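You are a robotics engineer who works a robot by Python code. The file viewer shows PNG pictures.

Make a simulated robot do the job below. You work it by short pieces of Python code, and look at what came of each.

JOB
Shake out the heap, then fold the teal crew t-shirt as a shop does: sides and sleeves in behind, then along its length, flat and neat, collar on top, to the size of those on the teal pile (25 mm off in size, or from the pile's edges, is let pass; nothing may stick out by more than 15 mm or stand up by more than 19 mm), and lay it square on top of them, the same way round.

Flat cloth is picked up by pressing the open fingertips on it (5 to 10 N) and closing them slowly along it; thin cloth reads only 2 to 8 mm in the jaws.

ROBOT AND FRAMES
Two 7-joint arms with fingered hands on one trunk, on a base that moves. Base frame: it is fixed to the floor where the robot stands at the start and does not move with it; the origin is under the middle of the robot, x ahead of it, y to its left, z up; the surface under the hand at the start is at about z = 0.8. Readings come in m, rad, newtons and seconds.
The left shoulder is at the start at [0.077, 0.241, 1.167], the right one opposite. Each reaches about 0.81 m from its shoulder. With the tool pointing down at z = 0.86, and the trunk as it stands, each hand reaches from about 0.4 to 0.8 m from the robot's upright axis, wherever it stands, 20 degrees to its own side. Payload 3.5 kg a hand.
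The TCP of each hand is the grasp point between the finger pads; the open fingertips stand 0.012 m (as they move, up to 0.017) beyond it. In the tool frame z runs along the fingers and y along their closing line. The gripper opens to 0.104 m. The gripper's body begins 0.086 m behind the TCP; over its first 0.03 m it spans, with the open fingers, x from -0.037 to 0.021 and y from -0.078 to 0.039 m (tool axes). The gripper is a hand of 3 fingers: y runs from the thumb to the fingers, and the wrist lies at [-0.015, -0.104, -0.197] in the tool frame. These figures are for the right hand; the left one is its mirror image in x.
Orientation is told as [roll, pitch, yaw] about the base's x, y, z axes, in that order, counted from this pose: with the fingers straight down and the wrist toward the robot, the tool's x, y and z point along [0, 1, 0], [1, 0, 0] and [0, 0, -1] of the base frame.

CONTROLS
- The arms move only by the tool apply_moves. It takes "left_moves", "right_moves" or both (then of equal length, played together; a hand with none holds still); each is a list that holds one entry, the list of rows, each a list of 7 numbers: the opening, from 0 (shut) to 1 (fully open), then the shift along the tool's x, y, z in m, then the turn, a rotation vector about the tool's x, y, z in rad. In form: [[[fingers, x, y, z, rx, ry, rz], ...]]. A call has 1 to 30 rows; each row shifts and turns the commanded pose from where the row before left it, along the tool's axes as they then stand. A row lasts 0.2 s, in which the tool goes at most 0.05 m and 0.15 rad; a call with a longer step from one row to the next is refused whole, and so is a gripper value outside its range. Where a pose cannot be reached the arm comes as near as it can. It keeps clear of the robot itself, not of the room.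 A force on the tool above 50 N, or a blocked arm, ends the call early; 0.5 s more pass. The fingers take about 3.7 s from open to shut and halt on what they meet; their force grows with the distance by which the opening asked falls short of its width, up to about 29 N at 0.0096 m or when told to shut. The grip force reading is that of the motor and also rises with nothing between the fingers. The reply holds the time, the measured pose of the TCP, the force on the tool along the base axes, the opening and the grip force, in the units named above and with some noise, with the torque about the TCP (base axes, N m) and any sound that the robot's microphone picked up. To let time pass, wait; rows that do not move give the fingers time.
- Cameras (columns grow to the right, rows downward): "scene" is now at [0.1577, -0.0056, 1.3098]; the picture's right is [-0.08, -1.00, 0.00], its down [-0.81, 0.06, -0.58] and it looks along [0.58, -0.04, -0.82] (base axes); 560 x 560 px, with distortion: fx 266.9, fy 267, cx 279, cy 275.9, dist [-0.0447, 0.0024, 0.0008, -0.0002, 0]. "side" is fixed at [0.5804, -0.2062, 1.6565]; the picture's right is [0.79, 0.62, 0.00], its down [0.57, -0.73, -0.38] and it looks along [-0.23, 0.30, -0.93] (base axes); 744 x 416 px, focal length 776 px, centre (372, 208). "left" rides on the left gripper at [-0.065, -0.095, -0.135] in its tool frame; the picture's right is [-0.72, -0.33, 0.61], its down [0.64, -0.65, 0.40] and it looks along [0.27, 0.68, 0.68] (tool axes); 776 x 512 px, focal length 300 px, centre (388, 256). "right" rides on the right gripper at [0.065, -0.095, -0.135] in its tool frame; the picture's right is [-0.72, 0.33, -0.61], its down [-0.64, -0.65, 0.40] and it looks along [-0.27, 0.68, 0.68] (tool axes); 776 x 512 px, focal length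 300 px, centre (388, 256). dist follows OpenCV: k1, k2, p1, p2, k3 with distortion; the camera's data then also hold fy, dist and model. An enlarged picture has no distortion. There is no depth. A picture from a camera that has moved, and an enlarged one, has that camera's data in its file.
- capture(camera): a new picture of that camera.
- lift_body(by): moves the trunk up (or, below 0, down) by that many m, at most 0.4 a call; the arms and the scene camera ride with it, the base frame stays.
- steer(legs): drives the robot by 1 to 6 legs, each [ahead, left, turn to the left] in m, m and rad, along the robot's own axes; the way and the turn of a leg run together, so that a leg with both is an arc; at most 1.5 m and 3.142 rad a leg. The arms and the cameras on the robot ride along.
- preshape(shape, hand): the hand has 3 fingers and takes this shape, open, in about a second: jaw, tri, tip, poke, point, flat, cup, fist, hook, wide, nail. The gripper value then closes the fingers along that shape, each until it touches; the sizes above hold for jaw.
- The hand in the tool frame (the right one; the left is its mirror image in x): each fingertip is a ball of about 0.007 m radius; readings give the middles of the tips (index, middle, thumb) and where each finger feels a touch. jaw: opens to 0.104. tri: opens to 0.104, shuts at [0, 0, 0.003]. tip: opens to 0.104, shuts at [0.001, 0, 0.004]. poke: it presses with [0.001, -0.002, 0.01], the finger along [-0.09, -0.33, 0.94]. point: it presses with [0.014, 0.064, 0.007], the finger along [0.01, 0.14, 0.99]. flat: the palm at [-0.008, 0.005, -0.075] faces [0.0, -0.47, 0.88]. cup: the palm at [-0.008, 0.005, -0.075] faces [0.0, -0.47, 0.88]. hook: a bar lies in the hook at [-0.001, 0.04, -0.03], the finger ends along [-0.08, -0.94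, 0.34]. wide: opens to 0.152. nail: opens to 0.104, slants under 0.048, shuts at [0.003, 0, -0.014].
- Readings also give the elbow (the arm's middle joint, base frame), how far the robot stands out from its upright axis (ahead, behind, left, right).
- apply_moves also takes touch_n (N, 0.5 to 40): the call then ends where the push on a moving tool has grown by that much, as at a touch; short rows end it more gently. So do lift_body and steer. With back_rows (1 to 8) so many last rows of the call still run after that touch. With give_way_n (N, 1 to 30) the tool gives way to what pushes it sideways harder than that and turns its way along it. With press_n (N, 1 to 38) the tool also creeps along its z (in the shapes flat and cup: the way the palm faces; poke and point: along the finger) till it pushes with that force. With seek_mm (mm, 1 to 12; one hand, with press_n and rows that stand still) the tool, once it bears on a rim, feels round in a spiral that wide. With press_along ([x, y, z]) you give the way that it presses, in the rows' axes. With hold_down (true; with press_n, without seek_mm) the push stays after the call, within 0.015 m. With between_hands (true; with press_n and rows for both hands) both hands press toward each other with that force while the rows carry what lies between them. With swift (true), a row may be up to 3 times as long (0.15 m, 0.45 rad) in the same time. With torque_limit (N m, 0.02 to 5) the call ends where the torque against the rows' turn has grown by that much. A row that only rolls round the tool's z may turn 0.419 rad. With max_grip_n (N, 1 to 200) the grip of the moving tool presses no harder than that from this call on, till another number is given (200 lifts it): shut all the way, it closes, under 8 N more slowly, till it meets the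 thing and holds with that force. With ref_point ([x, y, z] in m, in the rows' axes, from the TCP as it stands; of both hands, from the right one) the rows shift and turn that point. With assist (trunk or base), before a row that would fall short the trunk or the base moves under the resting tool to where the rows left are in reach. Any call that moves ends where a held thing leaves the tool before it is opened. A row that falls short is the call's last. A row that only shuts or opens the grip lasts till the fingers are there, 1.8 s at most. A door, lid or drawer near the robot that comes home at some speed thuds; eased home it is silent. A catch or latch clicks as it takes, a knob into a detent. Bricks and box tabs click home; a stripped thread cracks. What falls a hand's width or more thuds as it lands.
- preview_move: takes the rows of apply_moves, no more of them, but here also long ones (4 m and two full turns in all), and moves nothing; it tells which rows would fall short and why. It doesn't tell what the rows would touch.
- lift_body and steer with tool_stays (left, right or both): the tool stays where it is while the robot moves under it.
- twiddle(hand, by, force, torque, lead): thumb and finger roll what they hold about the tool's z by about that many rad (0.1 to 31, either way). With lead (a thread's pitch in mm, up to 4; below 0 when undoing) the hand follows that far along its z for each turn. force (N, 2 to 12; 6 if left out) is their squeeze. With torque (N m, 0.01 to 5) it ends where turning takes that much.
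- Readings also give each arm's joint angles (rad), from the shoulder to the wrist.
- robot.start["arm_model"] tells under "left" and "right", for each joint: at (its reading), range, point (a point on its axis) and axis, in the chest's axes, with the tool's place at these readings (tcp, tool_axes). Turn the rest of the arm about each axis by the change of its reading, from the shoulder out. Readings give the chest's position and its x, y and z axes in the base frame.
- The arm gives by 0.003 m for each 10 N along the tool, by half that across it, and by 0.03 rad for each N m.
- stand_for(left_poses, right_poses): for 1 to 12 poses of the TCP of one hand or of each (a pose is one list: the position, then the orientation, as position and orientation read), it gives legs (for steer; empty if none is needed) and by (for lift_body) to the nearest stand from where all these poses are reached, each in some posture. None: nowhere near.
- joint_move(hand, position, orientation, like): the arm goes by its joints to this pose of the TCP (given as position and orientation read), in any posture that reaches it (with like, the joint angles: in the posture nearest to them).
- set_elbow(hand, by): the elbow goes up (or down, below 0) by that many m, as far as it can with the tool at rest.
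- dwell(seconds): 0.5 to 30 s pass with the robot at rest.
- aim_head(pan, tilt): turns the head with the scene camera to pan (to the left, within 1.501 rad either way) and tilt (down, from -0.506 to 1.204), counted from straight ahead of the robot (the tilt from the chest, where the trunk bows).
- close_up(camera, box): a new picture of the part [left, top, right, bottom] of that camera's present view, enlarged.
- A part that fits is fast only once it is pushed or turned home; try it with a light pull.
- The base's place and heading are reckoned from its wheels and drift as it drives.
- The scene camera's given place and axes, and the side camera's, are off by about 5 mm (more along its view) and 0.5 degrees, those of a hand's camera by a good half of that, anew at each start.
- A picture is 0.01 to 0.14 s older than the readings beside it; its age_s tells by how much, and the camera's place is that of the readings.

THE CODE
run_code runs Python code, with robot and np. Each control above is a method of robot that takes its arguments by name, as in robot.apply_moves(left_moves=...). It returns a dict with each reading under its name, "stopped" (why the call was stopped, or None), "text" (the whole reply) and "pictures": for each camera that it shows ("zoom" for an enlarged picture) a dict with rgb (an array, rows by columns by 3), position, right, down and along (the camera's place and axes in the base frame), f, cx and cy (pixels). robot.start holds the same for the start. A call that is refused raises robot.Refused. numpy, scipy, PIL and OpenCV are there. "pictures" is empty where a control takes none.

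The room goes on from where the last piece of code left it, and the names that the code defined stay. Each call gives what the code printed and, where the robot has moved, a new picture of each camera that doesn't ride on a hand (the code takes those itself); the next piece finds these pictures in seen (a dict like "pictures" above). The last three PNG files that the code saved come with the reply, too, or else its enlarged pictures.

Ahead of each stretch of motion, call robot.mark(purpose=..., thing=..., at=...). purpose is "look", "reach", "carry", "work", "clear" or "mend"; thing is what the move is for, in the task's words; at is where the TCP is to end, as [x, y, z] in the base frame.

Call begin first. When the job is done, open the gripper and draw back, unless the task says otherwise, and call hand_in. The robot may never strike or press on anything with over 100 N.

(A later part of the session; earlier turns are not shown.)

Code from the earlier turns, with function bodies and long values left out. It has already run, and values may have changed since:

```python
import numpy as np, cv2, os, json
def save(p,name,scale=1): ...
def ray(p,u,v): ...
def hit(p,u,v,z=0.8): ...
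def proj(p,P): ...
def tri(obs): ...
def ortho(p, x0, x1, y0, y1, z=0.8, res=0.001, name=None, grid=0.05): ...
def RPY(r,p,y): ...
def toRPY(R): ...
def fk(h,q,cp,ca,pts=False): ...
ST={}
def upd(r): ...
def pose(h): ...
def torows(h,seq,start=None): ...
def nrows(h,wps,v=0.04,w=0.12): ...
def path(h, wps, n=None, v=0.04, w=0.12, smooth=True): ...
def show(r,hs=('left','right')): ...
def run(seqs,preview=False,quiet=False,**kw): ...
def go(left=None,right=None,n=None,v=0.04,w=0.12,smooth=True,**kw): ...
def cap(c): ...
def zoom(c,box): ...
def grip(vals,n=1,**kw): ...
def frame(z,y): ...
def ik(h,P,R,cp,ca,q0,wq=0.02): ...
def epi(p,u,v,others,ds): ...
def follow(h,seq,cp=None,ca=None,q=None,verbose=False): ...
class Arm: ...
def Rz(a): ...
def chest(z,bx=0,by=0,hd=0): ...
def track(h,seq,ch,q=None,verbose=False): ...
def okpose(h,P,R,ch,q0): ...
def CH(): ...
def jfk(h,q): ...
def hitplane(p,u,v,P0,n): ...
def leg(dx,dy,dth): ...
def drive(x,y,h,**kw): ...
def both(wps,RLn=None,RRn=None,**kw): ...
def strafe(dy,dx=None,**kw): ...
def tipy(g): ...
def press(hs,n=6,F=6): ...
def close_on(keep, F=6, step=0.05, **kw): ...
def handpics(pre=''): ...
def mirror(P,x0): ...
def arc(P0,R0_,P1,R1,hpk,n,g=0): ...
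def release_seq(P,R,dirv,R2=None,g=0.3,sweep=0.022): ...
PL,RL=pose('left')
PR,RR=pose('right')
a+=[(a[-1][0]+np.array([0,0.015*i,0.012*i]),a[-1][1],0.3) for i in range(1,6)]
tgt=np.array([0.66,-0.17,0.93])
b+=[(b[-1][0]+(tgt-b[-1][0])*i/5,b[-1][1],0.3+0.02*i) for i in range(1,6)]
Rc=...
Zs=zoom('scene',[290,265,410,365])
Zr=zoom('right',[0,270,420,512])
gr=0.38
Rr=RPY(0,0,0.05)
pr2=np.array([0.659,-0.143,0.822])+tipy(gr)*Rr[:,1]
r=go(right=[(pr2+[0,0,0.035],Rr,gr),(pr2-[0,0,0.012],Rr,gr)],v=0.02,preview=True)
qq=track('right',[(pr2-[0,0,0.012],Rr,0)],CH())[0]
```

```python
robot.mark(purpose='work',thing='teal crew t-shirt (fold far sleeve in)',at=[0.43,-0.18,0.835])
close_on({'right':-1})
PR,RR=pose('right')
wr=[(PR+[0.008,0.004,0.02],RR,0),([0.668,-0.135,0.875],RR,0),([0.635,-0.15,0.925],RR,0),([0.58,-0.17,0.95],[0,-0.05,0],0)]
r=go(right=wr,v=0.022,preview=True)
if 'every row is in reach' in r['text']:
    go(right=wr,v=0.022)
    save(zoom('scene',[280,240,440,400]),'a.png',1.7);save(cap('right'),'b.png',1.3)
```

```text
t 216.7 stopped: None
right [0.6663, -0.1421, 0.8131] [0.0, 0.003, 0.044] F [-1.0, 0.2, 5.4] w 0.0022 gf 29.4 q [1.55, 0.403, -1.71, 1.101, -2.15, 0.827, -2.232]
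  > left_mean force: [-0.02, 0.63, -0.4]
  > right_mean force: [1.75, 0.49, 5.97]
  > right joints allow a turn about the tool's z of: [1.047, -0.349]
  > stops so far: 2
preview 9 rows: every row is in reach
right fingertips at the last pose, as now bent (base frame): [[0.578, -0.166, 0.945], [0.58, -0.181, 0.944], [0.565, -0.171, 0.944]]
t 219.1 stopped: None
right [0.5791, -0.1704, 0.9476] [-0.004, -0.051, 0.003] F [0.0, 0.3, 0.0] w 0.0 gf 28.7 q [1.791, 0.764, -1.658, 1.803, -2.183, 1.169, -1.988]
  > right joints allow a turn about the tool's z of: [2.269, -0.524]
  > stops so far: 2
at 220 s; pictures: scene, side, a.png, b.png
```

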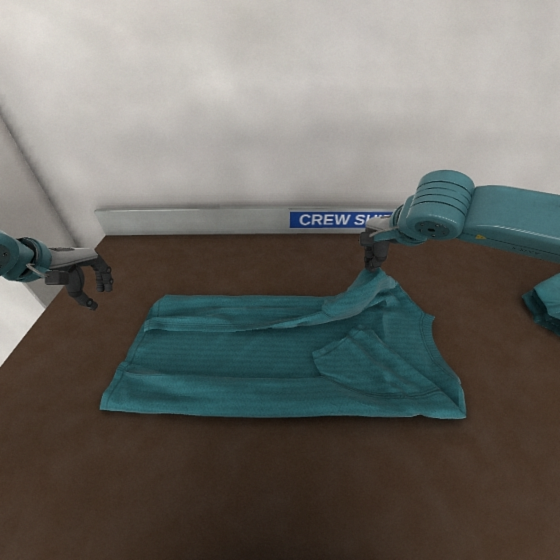

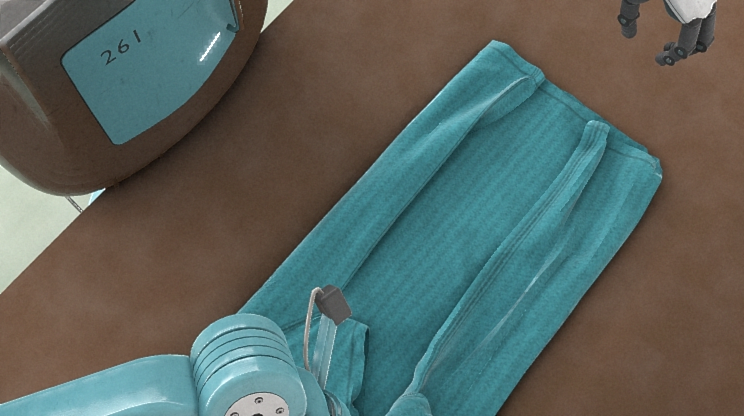

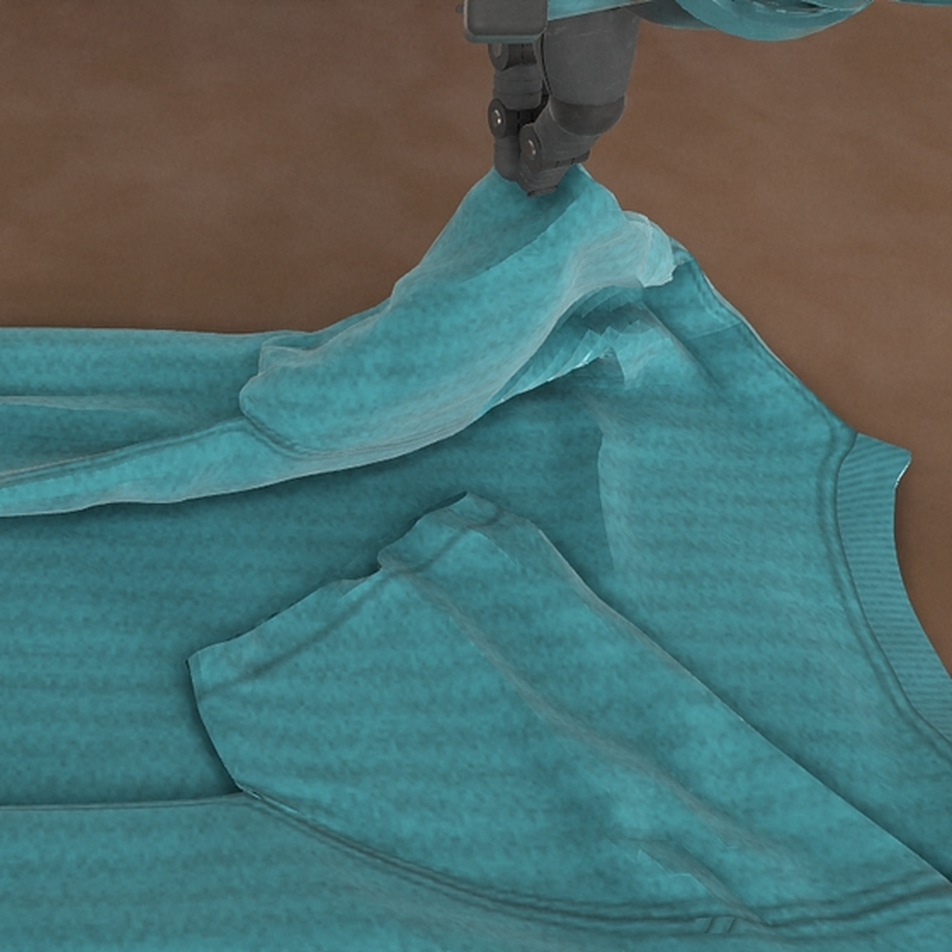

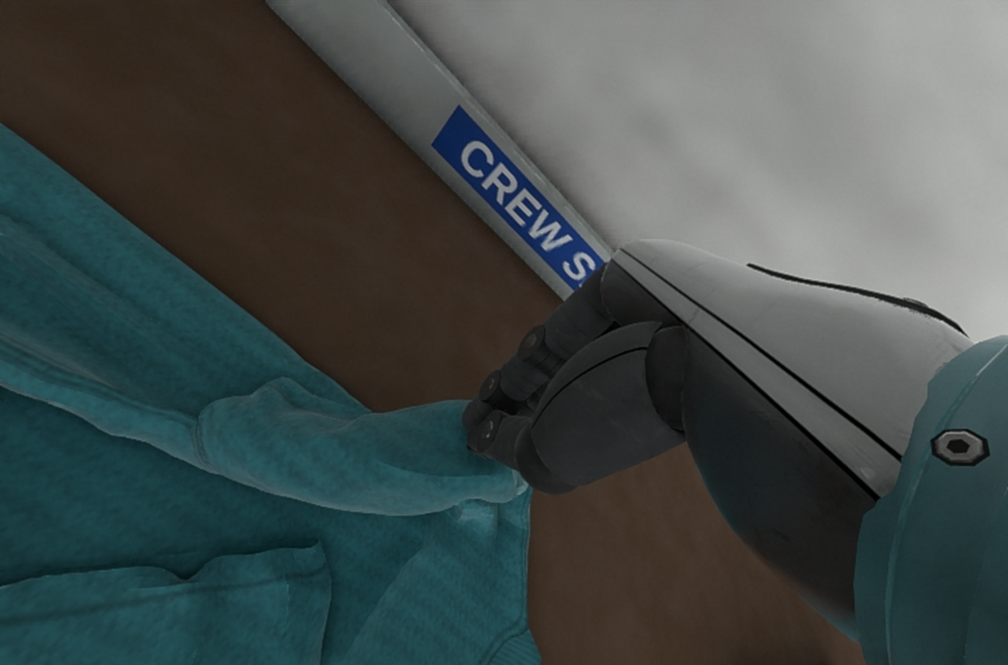

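```python
print(pose('right'), pose('left'))
s=cap('side'); c=cap('scene')
save(s,'a_side.png',1.5); save(c,'a_scene.png',1.5)
```

```text
(array([ 0.5791, -0.1704,  0.9476]), array([[-0.0028,  0.9987,  0.051 ],
       [ 1.    ,  0.003 , -0.0038],
       [-0.004 ,  0.051 , -0.9987]])) (array([0.5233, 0.3728, 0.924 ]), array([[ 0.049 ,  0.9988,  0.    ],
       [ 0.9988, -0.049 ,  0.    ],
       [ 0.    ,  0.    , -1.    ]]))
at 220 s; pictures: a_side.png, a_scene.png
```

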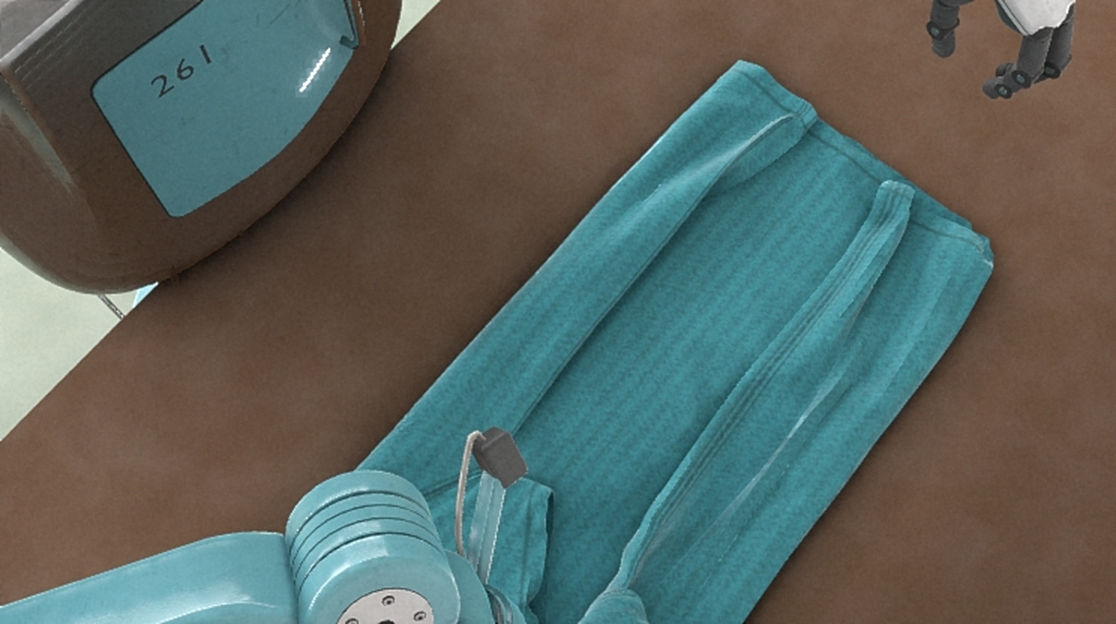

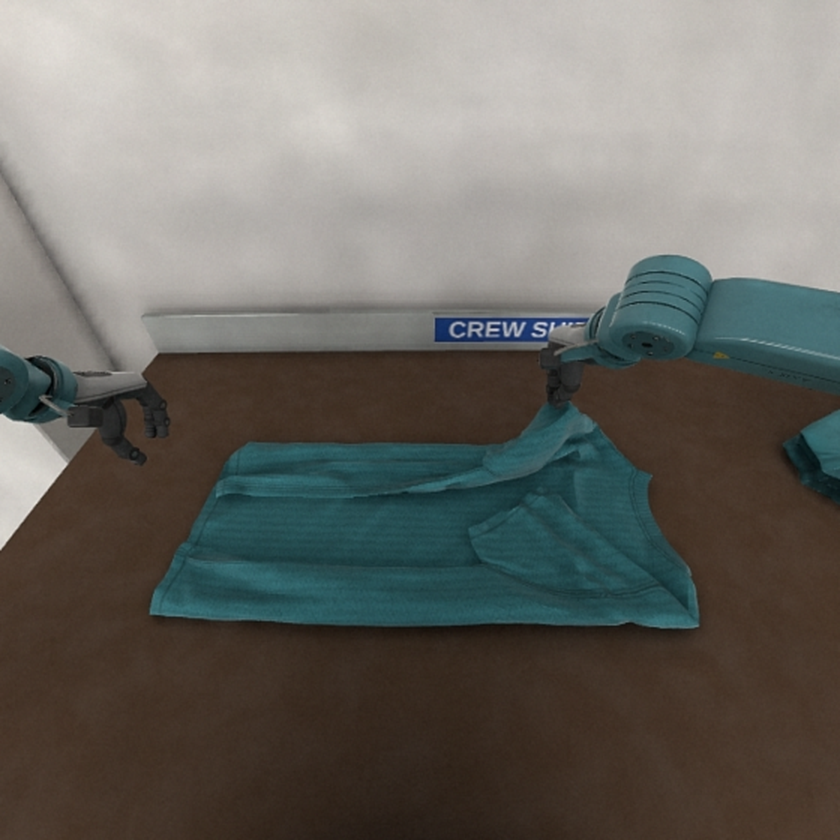

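```python
z=zoom('scene',[290,230,490,430]); save(z,'a_z.png')
P,R=pose('right')
sq=arc(P,R,np.array([0.44,-0.175,0.84]),R,0.03,8)
for s_ in sq: print(s_[0].round(3), s_[2] if len(s_)>2 else None)
print(release_seq(np.array([0.44,-0.175,0.84]),R,np.array([-1,0,0.])))
r=cap('right'); save(r,'a_r.png')
```

```text
[ 0.574 -0.171  0.955] 0
[ 0.559 -0.171  0.953] 0
[ 0.536 -0.172  0.942] 0
[ 0.51  -0.173  0.924] 0
[ 0.483 -0.174  0.901] 0
[ 0.46  -0.174  0.877] 0
[ 0.445 -0.175  0.856] 0
[ 0.44  -0.175  0.84 ] 0
[(array([ 0.438, -0.175,  0.841]), array([[-0.0028,  0.9987,  0.051 ],
       [ 1.    ,  0.003 , -0.0038],
       [-0.004 ,  0.051 , -0.9987]]), 0.07), (array([ 0.435, -0.175,  0.842]), array([[-0.0028,  0.9987,  0.051 ],
       [ 1.    ,  0.003 , -0.0038],
       [-0.004 ,  0.051 , -0.9987]]), 0.14), (array([ 0.432, -0.175,  0.843]), array([[-0.0028,  0.9987,  0.051 ],
       [ 1.    ,  0.003 , -0.0038],
       [-0.004 ,  0.051 , -0.9987]]), 0.2), (array([ 0.429, -0.175,  0.843]), array([[-0.0028,  0.9987,  0.051 ],
       [ 1.    ,  0.003 , -0.0038],
       [-0.004 ,  0.051 , -0.9987]]), 0.25), (array([ 0.426, -0.175,  0.844]), array([[-0.0028,  0.9987,  0.051 ],
       [ 1.    ,  0.003 , -0.0038],
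       [-0.004 ,  0.051 , -0.9987]]), 0.3), (array([ 0.4172, -0.175 ,  0.846 ]), array([[-0.0028,  0.9987,  0.051 ],
       [ 1.    ,  0.003 , -0.0038],
       [-0.004 ,  0.051 , -0.9987]]), 0.3), (array([ 0.4095, -0.175 ,  0.852 ]), array([[-0.0028,  0.9987,  0.051 ],
       [ 1.    ,  0.003 , -0.0038],
       [-0.004 ,  0.051 , -0.9987]]), 0.3), (array([ 0.404, -0.175,  0.865]), array([[-0.0028,  0.9987,  0.051 ],
       [ 1.    ,  0.003 , -0.0038],
       [-0.004 ,  0.051 , -0.9987]]), 0.3), (array([ 0.404, -0.175,  0.89 ]), array([[-0.0028,  0.9987,  0.051 ],
       [ 1.    ,  0.003 , -0.0038],
       [-0.004 ,  0.051 , -0.9987]]), 0.3), (array([ 0.415, -0.175,  0.92 ]), array([[-0.0028,  0.9987,  0.051 ],
       [ 1.    ,  0.003 , -0.0038],
       [-0.004 ,  0.051 , -0.9987]]), 0.3)]
at 220 s; pictures: a_z.png, a_r.png
```

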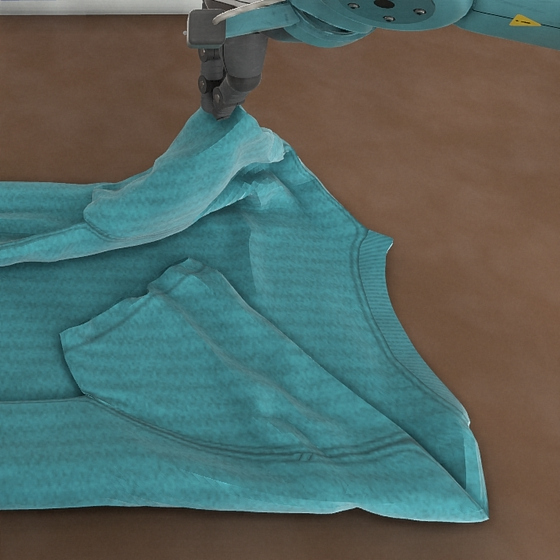

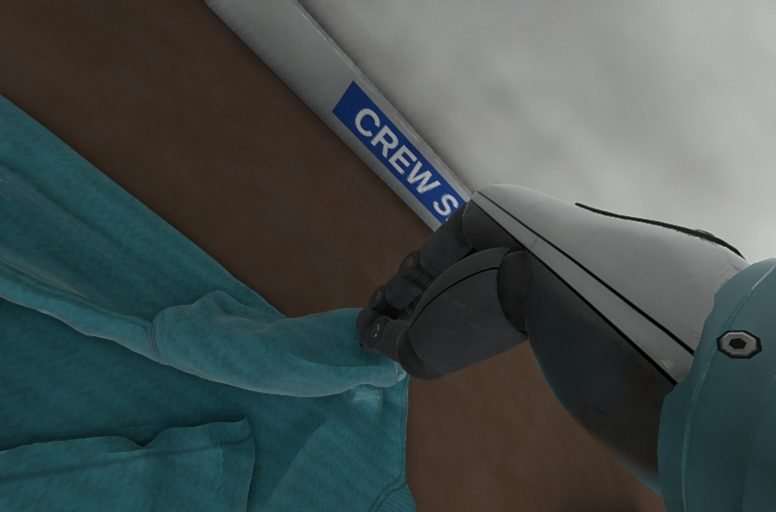

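```python
P,R=pose('right')
R1=RPY(0,0.0,0)
sq=arc(P,R,np.array([0.445,-0.18,0.85]),R1,0.02,9)
print(track('right',sq,CH()))
run({'right':sq},preview=True)
robot.mark(purpose='work',thing='far sleeve of the teal t-shirt',at=[0.445,-0.18,0.85])
run({'right':sq})
z=zoom('scene',[290,250,490,450]); save(z,'a_z.png')
c=cap('scene'); ortho(c,0.25,0.75,-0.42,0.42,z=0.808,name='a_o.png')
r=cap('right'); save(r,'a_r.png')
```

```text
(array([ 1.5674,  0.9768, -1.7622,  2.2675, -2.5264,  1.255 , -1.6708]), np.float64(0.0002198540996157293), np.float64(0.2457750404634682))
preview 9 rows: every row is in reach
right fingertips at the last pose, as now bent (base frame): [[0.439, -0.176, 0.849], [0.447, -0.193, 0.846], [0.436, -0.183, 0.848]]
t 221.8 stopped: None
right [0.4456, -0.1807, 0.8492] [0.0, 0.002, 0.002] F [0.3, 0.0, 0.2] w 0.0 gf 29.0 q [1.588, 0.974, -1.791, 2.262, -2.525, 1.239, -1.663]
  > right joints allow a turn about the tool's z of: [5.236, -0.873]
  > stops so far: 2
at 222 s; pictures: scene, side, a_z.png, a_o.png, a_r.png
```

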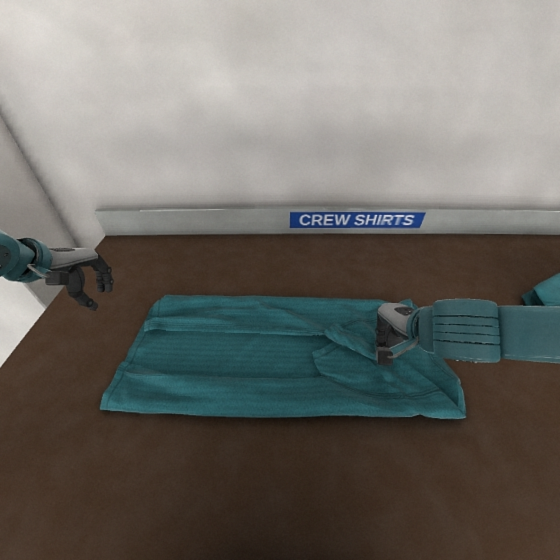

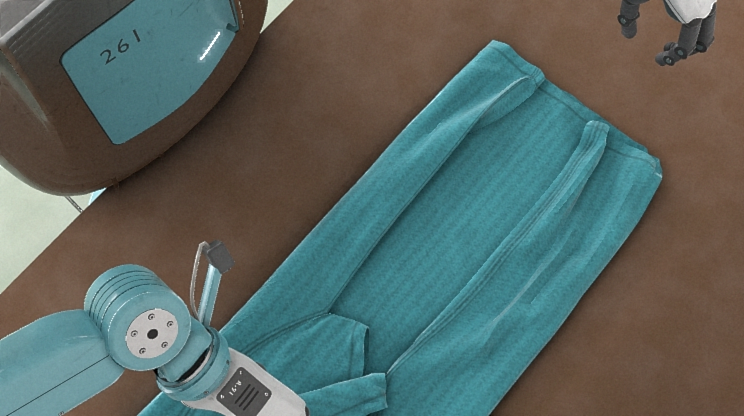

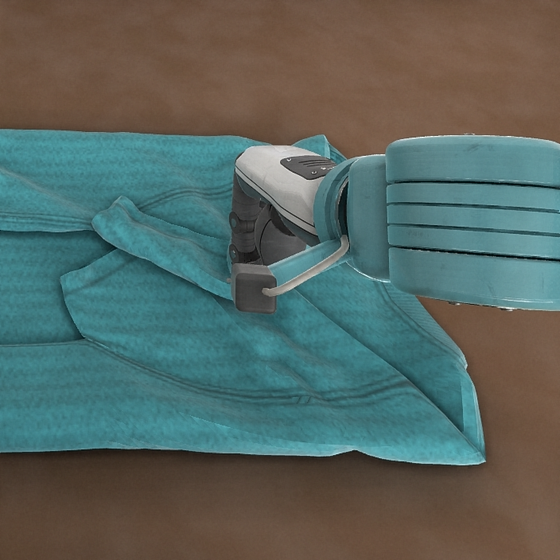

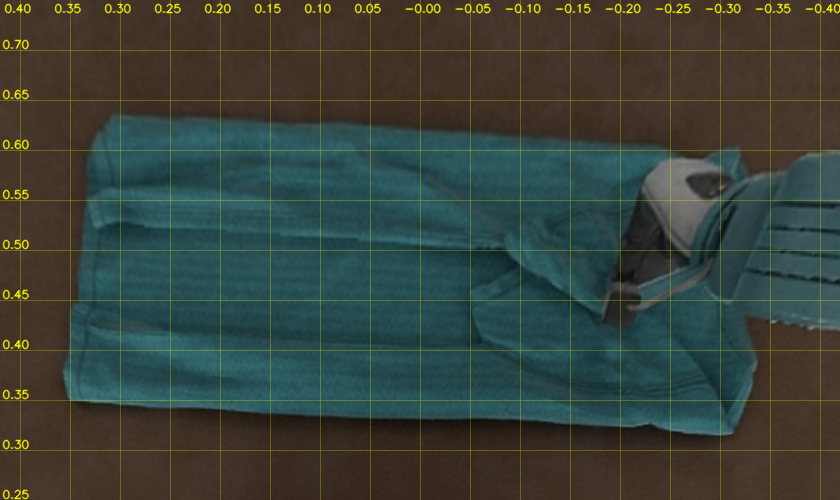

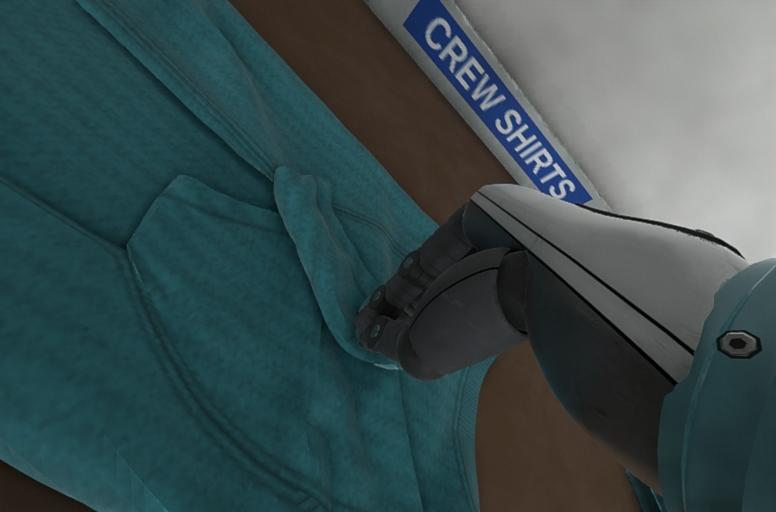

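```python
P,R=pose('right')
Pd=np.array([0.443,-0.18,0.83])
sq=[(np.array([0.444,-0.18,0.838]),R,0),(Pd,R,0)]+release_seq(Pd,R,[-1,0,0])
sq+= [(np.array([0.43,-0.195,0.935]),R,0.3),(np.array([0.445,-0.22,0.955]),R,0.3),(np.array([0.455,-0.245,0.965]),R,0.3)]
print(track('right',sq,CH()))
run({'right':sq},preview=True)
robot.mark(purpose='clear',thing='far sleeve of the teal t-shirt',at=[0.455,-0.245,0.965])
run({'right':sq})
z=zoom('scene',[290,250,490,450]); save(z,'a_z.png')
c=cap('scene'); ortho(c,0.25,0.75,-0.42,0.42,z=0.808,name='a_o.png')
r=cap('right'); save(r,'a_r.png')
```

```text
(array([ 1.7622,  1.2091, -1.5374,  2.2774, -2.1021,  1.2886, -2.0309]), np.float64(0.00029252912117535326), np.float64(0.235842720421521))
preview 15 rows: every row is in reach
right fingertips at the last pose, as now bent (base frame): [[0.448, -0.24, 0.964], [0.456, -0.257, 0.961], [0.445, -0.247, 0.963]]
t 225.4 stopped: None
right [0.4549, -0.2448, 0.9652] [0.002, 0.002, 0.005] F [-0.5, 0.3, 0.5] w 0.0318 gf 0.0 q [1.847, 1.21, -1.627, 2.279, -2.091, 1.262, -2.018]
  > right joints allow a turn about the tool's z of: [5.411, -0.524]
  > stops so far: 2
at 225 s; pictures: scene, side, a_z.png, a_o.png, a_r.png
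```

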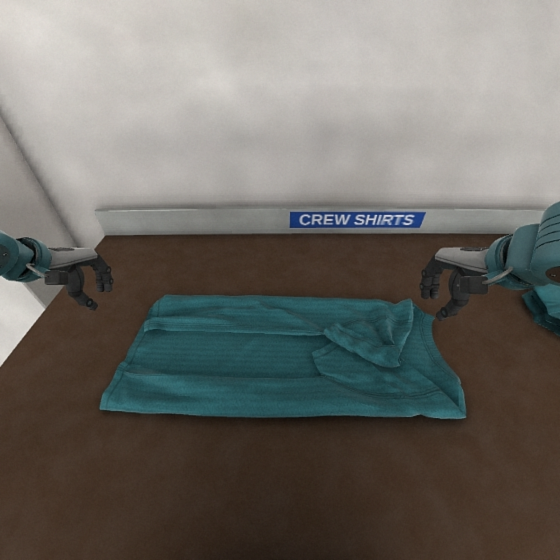

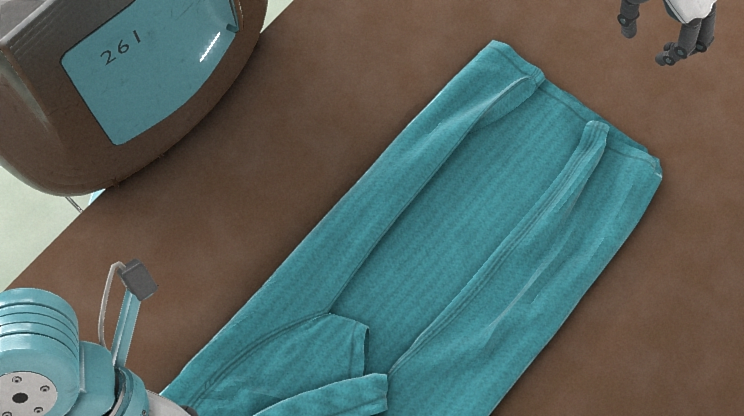

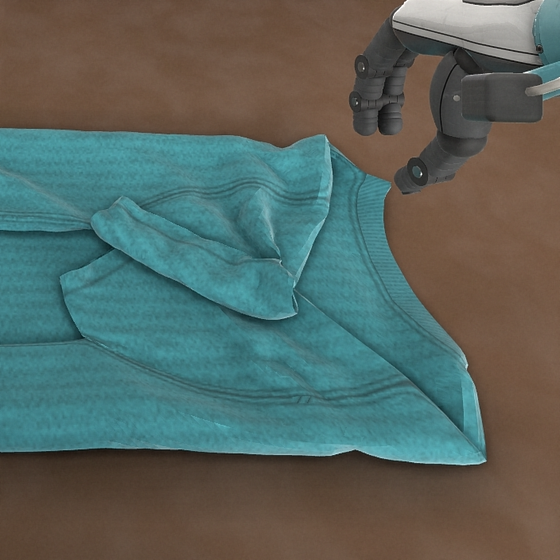

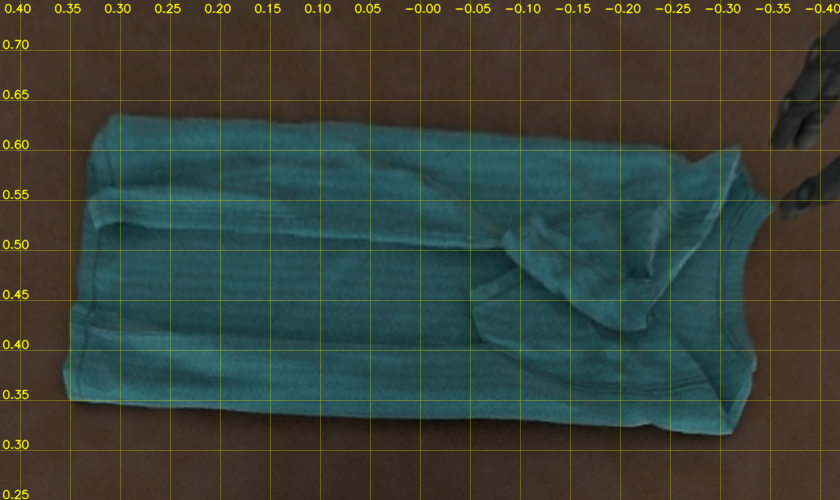

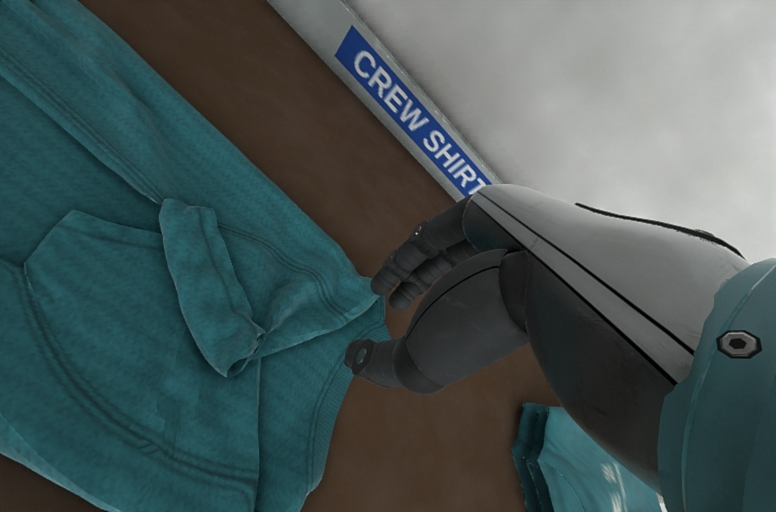

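```python
zr=zoom('right',[120,170,360,410]); save(zr,'a_zr.png',1.5)
zs=zoom('scene',[315,290,425,400]); save(zs,'a_zs.png',1.5)
print(zr['rgb'].shape, zs['rgb'].shape)
```

```text
(512, 776, 3) (560, 560, 3)
at 225 s; pictures: a_zr.png, a_zs.png
```

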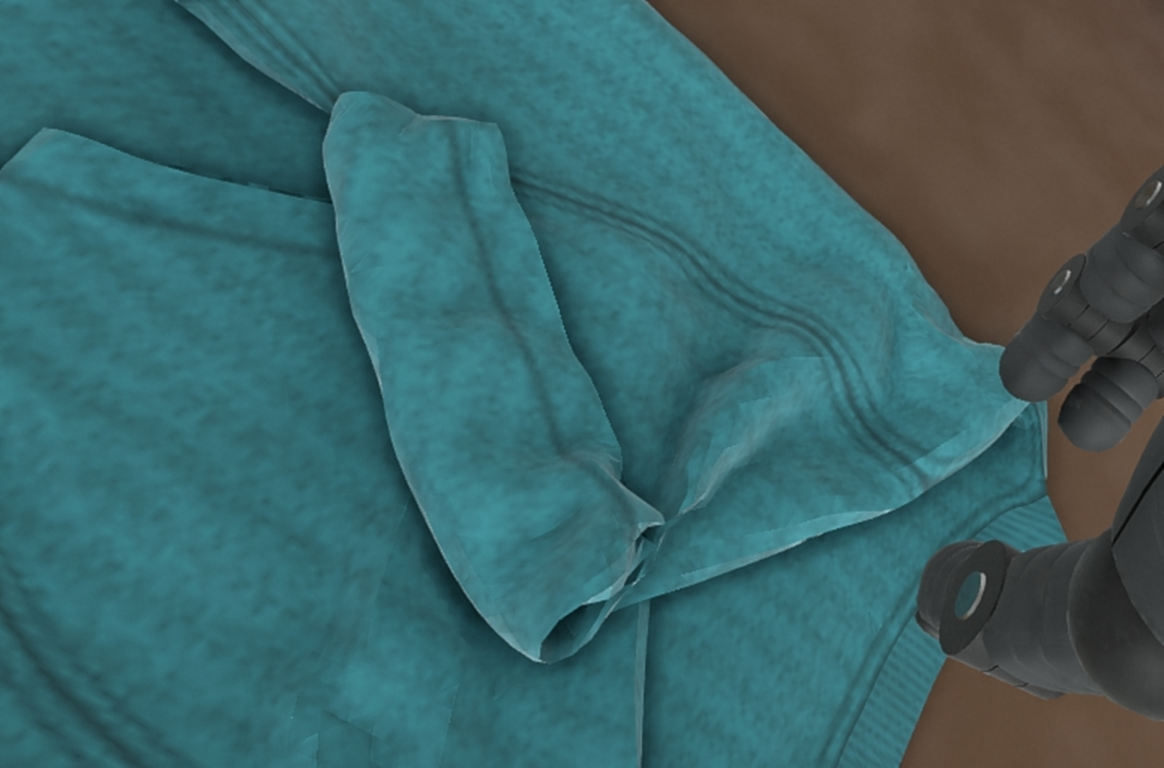

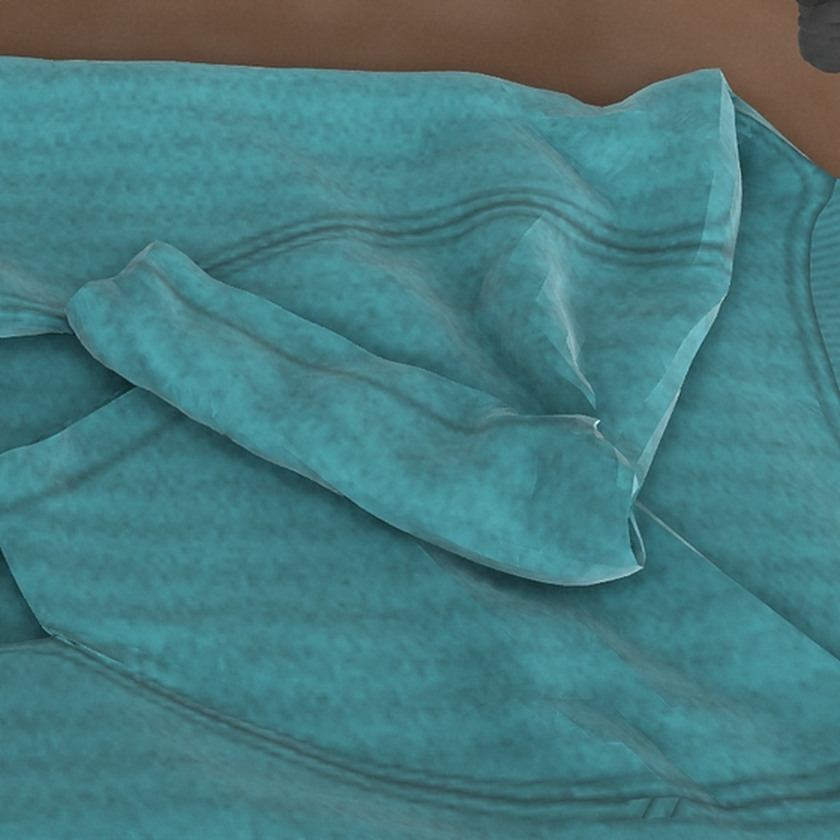

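```python
pairs={'cuff low corner':((497,124),(158,241)),'fold low end':((340,95),(72,297)),'cuff top corner':((662,522),(598,420)),'fold top end':((541,660),(641,570)),'seam top':((925,478),(728,245)),'near cuff corner':((44,129),(-8,462)),'bump':((825,360),(542,218))}
for k_,(a,b) in pairs.items():
    print(k_,tri([(zr,a[0]/1.5,a[1]/1.5),(zs,b[0]/1.5,b[1]/1.5)]))
```

```text
cuff low corner (array([ 0.5243, -0.1101,  0.8269]), array([0.0024, 0.0024]))
fold low end (array([ 0.5026, -0.0809,  0.8279]), array([0.0012, 0.0012]))
cuff top corner (array([ 0.4564, -0.2172,  0.8321]), array([0.003, 0.003]))
fold top end (array([ 0.4152, -0.2149,  0.8264]), array([0.0035, 0.0035]))
seam top (array([ 0.5157, -0.2775,  0.8311]), array([0.0034, 0.0034]))
near cuff corner (array([ 0.4544, -0.0516,  0.8207]), array([0.0021, 0.0021]))
bump (array([ 0.5301, -0.2284,  0.8269]), array([0.0029, 0.0029]))
at 225 s; pictures: none, as the robot has not moved
```

```python
d=np.array([-0.836,0.55,0]); S=np.array([0.523,-0.182,0.825]); Rb=RPY(0,0,0.4)
w1=[(S+[0.0,-0.005,0.06],Rb,0.5),(S+[0,0,0.015],Rb,0.5),(S,Rb,0.5)]
sq=path('right',w1,v=0.03)
for s_ in np.arange(1,11)*0.014: sq.append((S+d*s_+[0,0,0.003*s_/0.14],Rb,0.5))
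E=sq[-1][0]
sq+=[(E+d*0.006+[0,0,0.012],Rb,0.5),(E+d*0.006+[0,0,0.04],RPY(0,0,0.33),0.5),(E+[0,-0.015,0.07],RPY(0,0,0.24),0.48),(E+[0.005,-0.05,0.095],RPY(0,0,0.13),0.45),(E+[0.01,-0.09,0.11],RPY(0,0,0.02),0.45),(E+[0.015,-0.13,0.12],RPY(0,0,-0.1),0.45)]
print(track('right',sq,CH()),sq[-1][0])
r=run({'right':sq},preview=True)
```

```text
(array([ 1.6769,  1.2156, -1.5064,  2.4295, -2.2114,  1.4135, -1.813 ]), np.float64(0.00026031109155602), np.float64(0.08375085163602103)) [ 0.421 -0.235  0.948]
preview 23 rows: every row is in reach
right fingertips at the last pose, as now bent (base frame): [[0.443, -0.232, 0.944], [0.443, -0.249, 0.944], [0.397, -0.233, 0.945]]
at 225 s; pictures: scene, side
```

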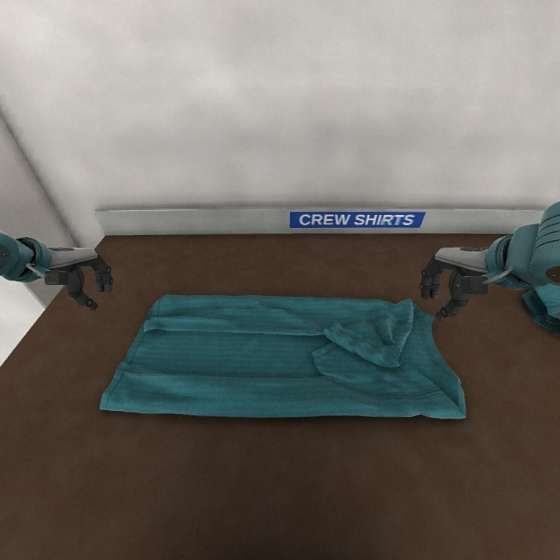

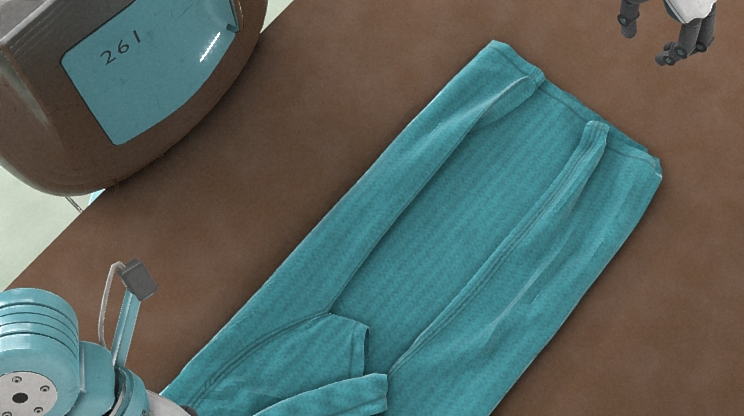

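```python
robot.mark(purpose='work',thing='far cuff of the teal t-shirt (smooth it flat)',at=[float(x) for x in E])
run({'right':sq})
zs=zoom('scene',[290,270,470,450]); save(zs,'a_zs.png',1.5)
c=cap('scene'); ortho(c,0.25,0.75,-0.42,0.42,z=0.808,name='a_o.png')
r=cap('right'); save(r,'a_r.png')
```

```text
t 230.5 stopped: None
right [0.421, -0.2353, 0.9479] [-0.002, -0.003, -0.103] F [-0.2, 0.1, 0.0] w 0.0466 gf 0.0 q [1.682, 1.216, -1.515, 2.433, -2.218, 1.415, -1.806]
  > right joints allow a turn about the tool's z of: [5.236, -0.698]
  > stops so far: 2
at 230 s; pictures: scene, side, a_zs.png, a_o.png, a_r.png
```

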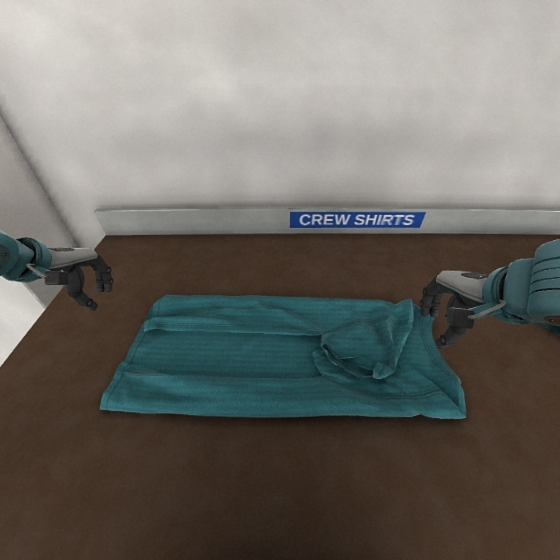

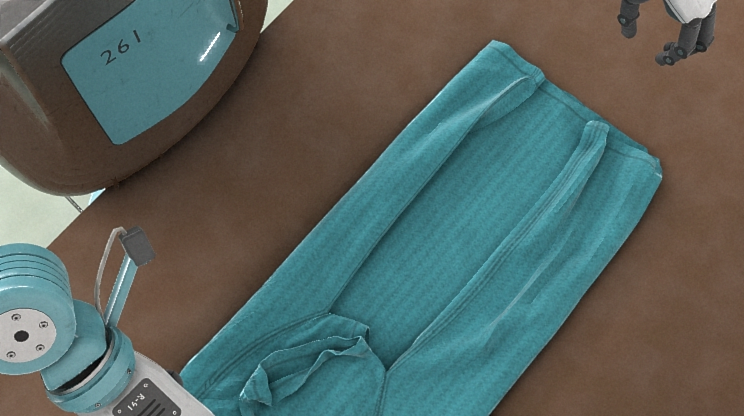

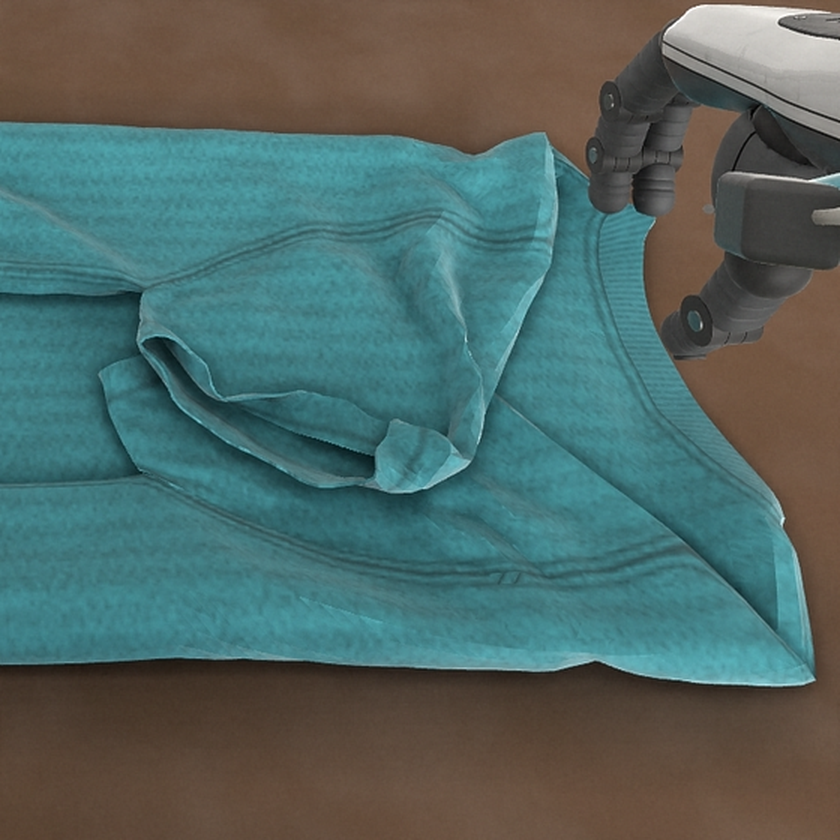

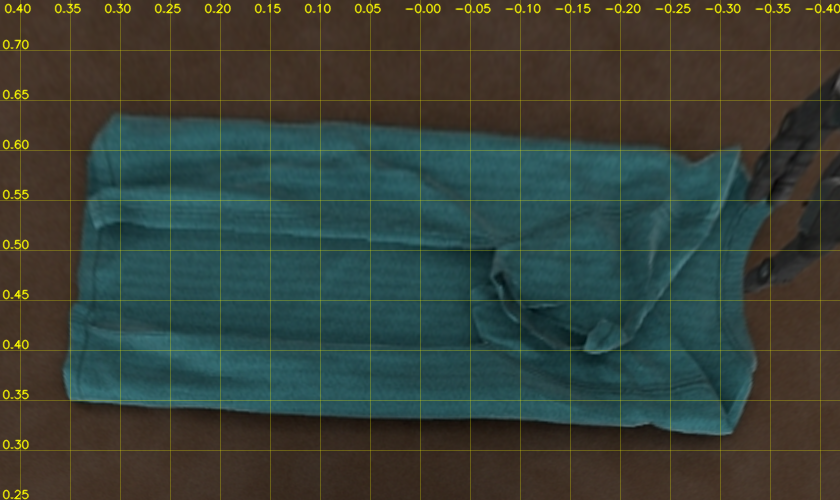

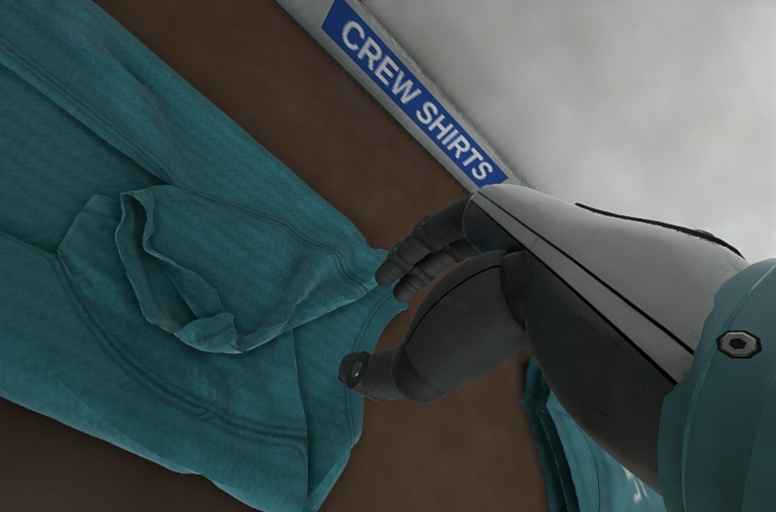

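```python
zr=zoom('right',[60,160,340,380]); save(zr,'a_zr.png',1.5)
zs=zoom('scene',[310,300,420,410]); save(zs,'a_zs.png',1.5)
zd=zoom('side',[220,290,420,416]); save(zd,'a_zd.png',1.5)
```

```text
at 230 s; pictures: a_zr.png, a_zs.png, a_zd.png
```

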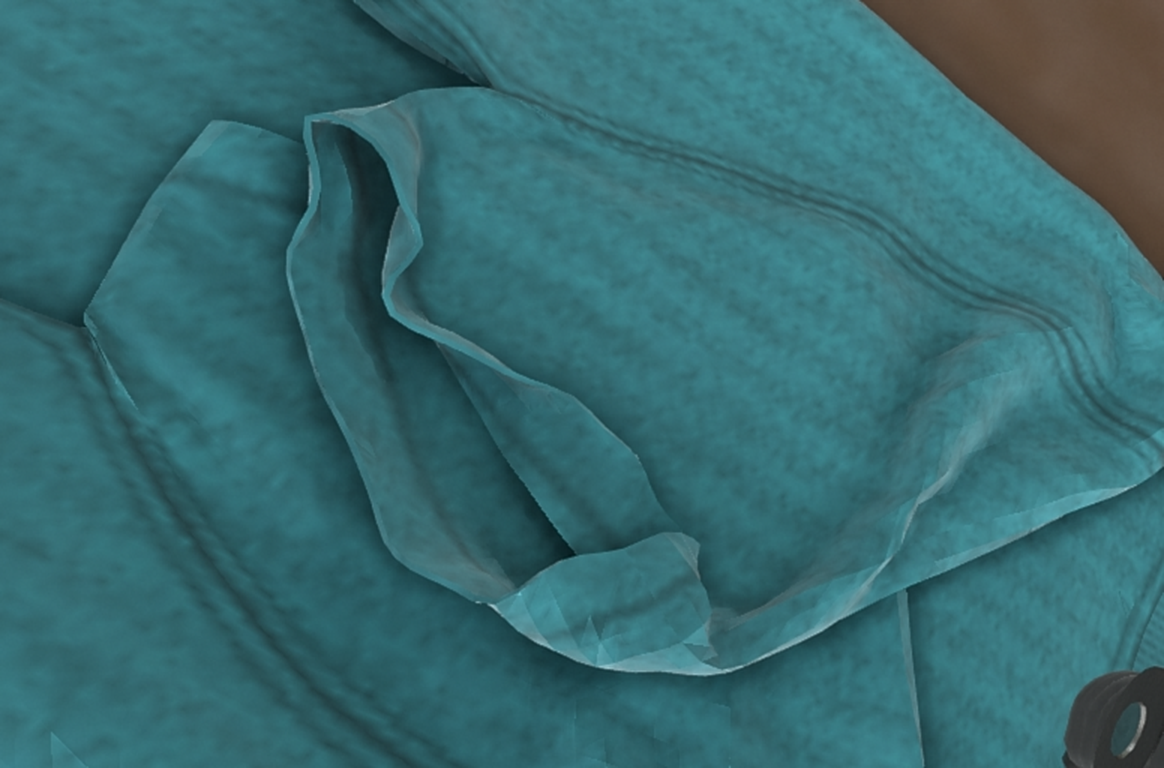

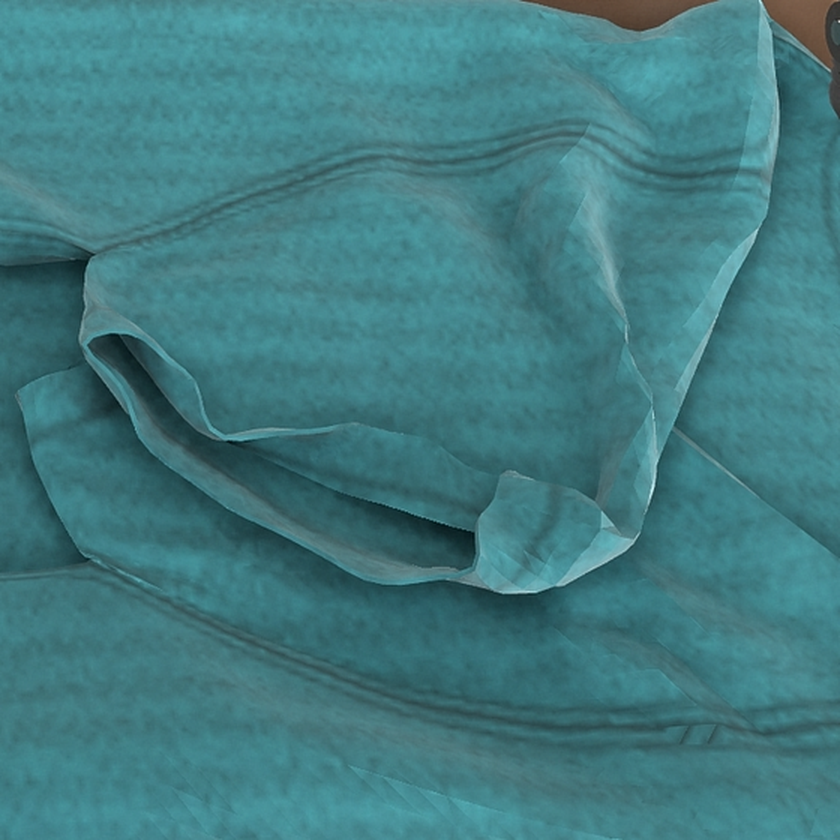

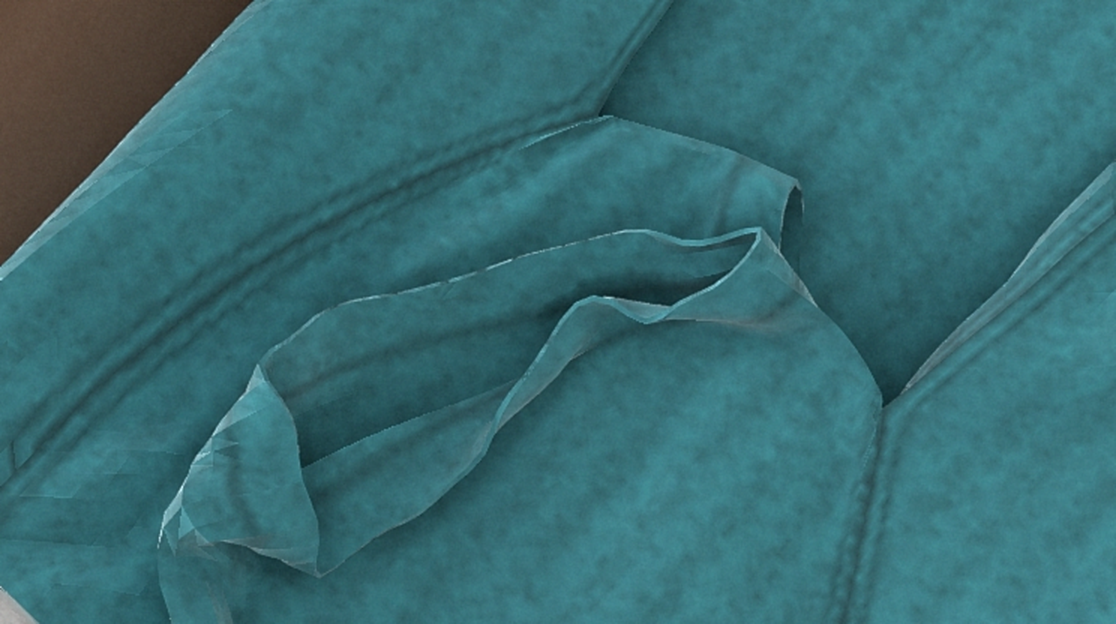

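```python
pairs={'corner tip':((694,541),(512,473),(319,574)),'rim kink':((490,603),(478,572),(259,367)),'low end':((307,118),(85,341),(759,229)),'upper rim':((388,300),(222,437),(590,298)),'near cuff':((215,122),(18,392),(795,182)),'armpit':((490,88),(90,258),(884,405)),'near armpit':((85,322),(88,558),(603,116))}
for k_,(a,b,c_) in pairs.items():
    print(k_,tri([(zr,a[0]/1.5,a[1]/1.5),(zs,b[0]/1.5,b[1]/1.5),(zd,c_[0]/1.5,c_[1]/1.5)]))
```

```text
corner tip (array([ 0.4265, -0.1792,  0.8167]), array([0.0034, 0.0014, 0.0025]))
rim kink (array([ 0.3911, -0.1547,  0.8346]), array([0.0042, 0.002 , 0.0028]))
low end (array([ 0.4568, -0.0671,  0.8377]), array([0.0015, 0.0011, 0.0016]))
upper rim (array([ 0.4353, -0.1003,  0.8269]), array([0.0032, 0.0029, 0.0012]))
near cuff (array([ 0.4539, -0.0504,  0.8185]), array([0.0023, 0.0019, 0.0019]))
armpit (array([ 0.4989, -0.0768,  0.8166]), array([0.0024, 0.0019, 0.0018]))
near armpit (array([ 0.4095, -0.0638,  0.8105]), array([0.0027, 0.0019, 0.002 ]))
at 230 s; pictures: none, as the robot has not moved
```

```python
d=np.array([-0.87,0.49,0]); yw=0.45; ty=np.array([np.cos(yw),np.sin(yw),0]); g=0.6
S=np.array([0.449,-0.190,0.8195])+ty*tipy(g); Rb=RPY(0,0,yw)
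w1=[(S+[-0.005,-0.008,0.06],Rb,g),(S+[0,0,0.015],Rb,g),(S,Rb,g)]
sq=path('right',w1,v=0.03)
for s_ in np.arange(1,13)*0.012:
    k_=np.clip((s_-0.08)/0.035,0,1)
    sq.append((S+d*s_+[0,0,0.0055*k_],RPY(0,0.13*k_,yw),g))
E=sq[-1][0]
sq+=[(E+d*0.004+[0,0,0.012],RPY(0,0.13,yw),g),(E+d*0.004+[0,0,0.04],RPY(0,0.08,0.36),g),(E+[0.01,-0.015,0.07],RPY(0,0.03,0.24),0.55),(E+[0.025,-0.05,0.095],RPY(0,0,0.12),0.5),(E+[0.04,-0.09,0.11],RPY(0,0,0.0),0.45),(E+[0.055,-0.135,0.12],RPY(0,0,-0.13),0.45)]
print(track('right',sq,CH()),E,sq[-1][0])
r=run({'right':sq},preview=True)
if 'every row' in r['text']:
    robot.mark(purpose='work',thing='far cuff of the teal t-shirt (smooth it flat)',at=[float(x) for x in E])
    run({'right':sq})
    zs=zoom('scene',[290,270,470,450]); save(zs,'a_zs.png',1.5)
    r=cap('right'); save(r,'a_r.png')
```

```text
(array([ 1.667 ,  1.2305, -1.51  ,  2.4599, -2.2293,  1.4352, -1.7722]), np.float64(0.018649120090112818), np.float64(0.053360689044946064)) [ 0.3581 -0.1028  0.825 ] [ 0.4131 -0.2378  0.945 ]
preview 25 rows: right hand would fall short: row 22 (row 22: joint 4 at its end (1 is at the shoulder); short by 0.019 m and 0.07 rad; another posture of the arm reaches the last pose; with assist the robot looks for a place from which the rows are in reach)
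right fingertips at the last pose, as now bent (base frame): [[0.444, -0.236, 0.941], [0.442, -0.253, 0.941], [0.383, -0.234, 0.942]]
at 230 s; pictures: scene, side
```

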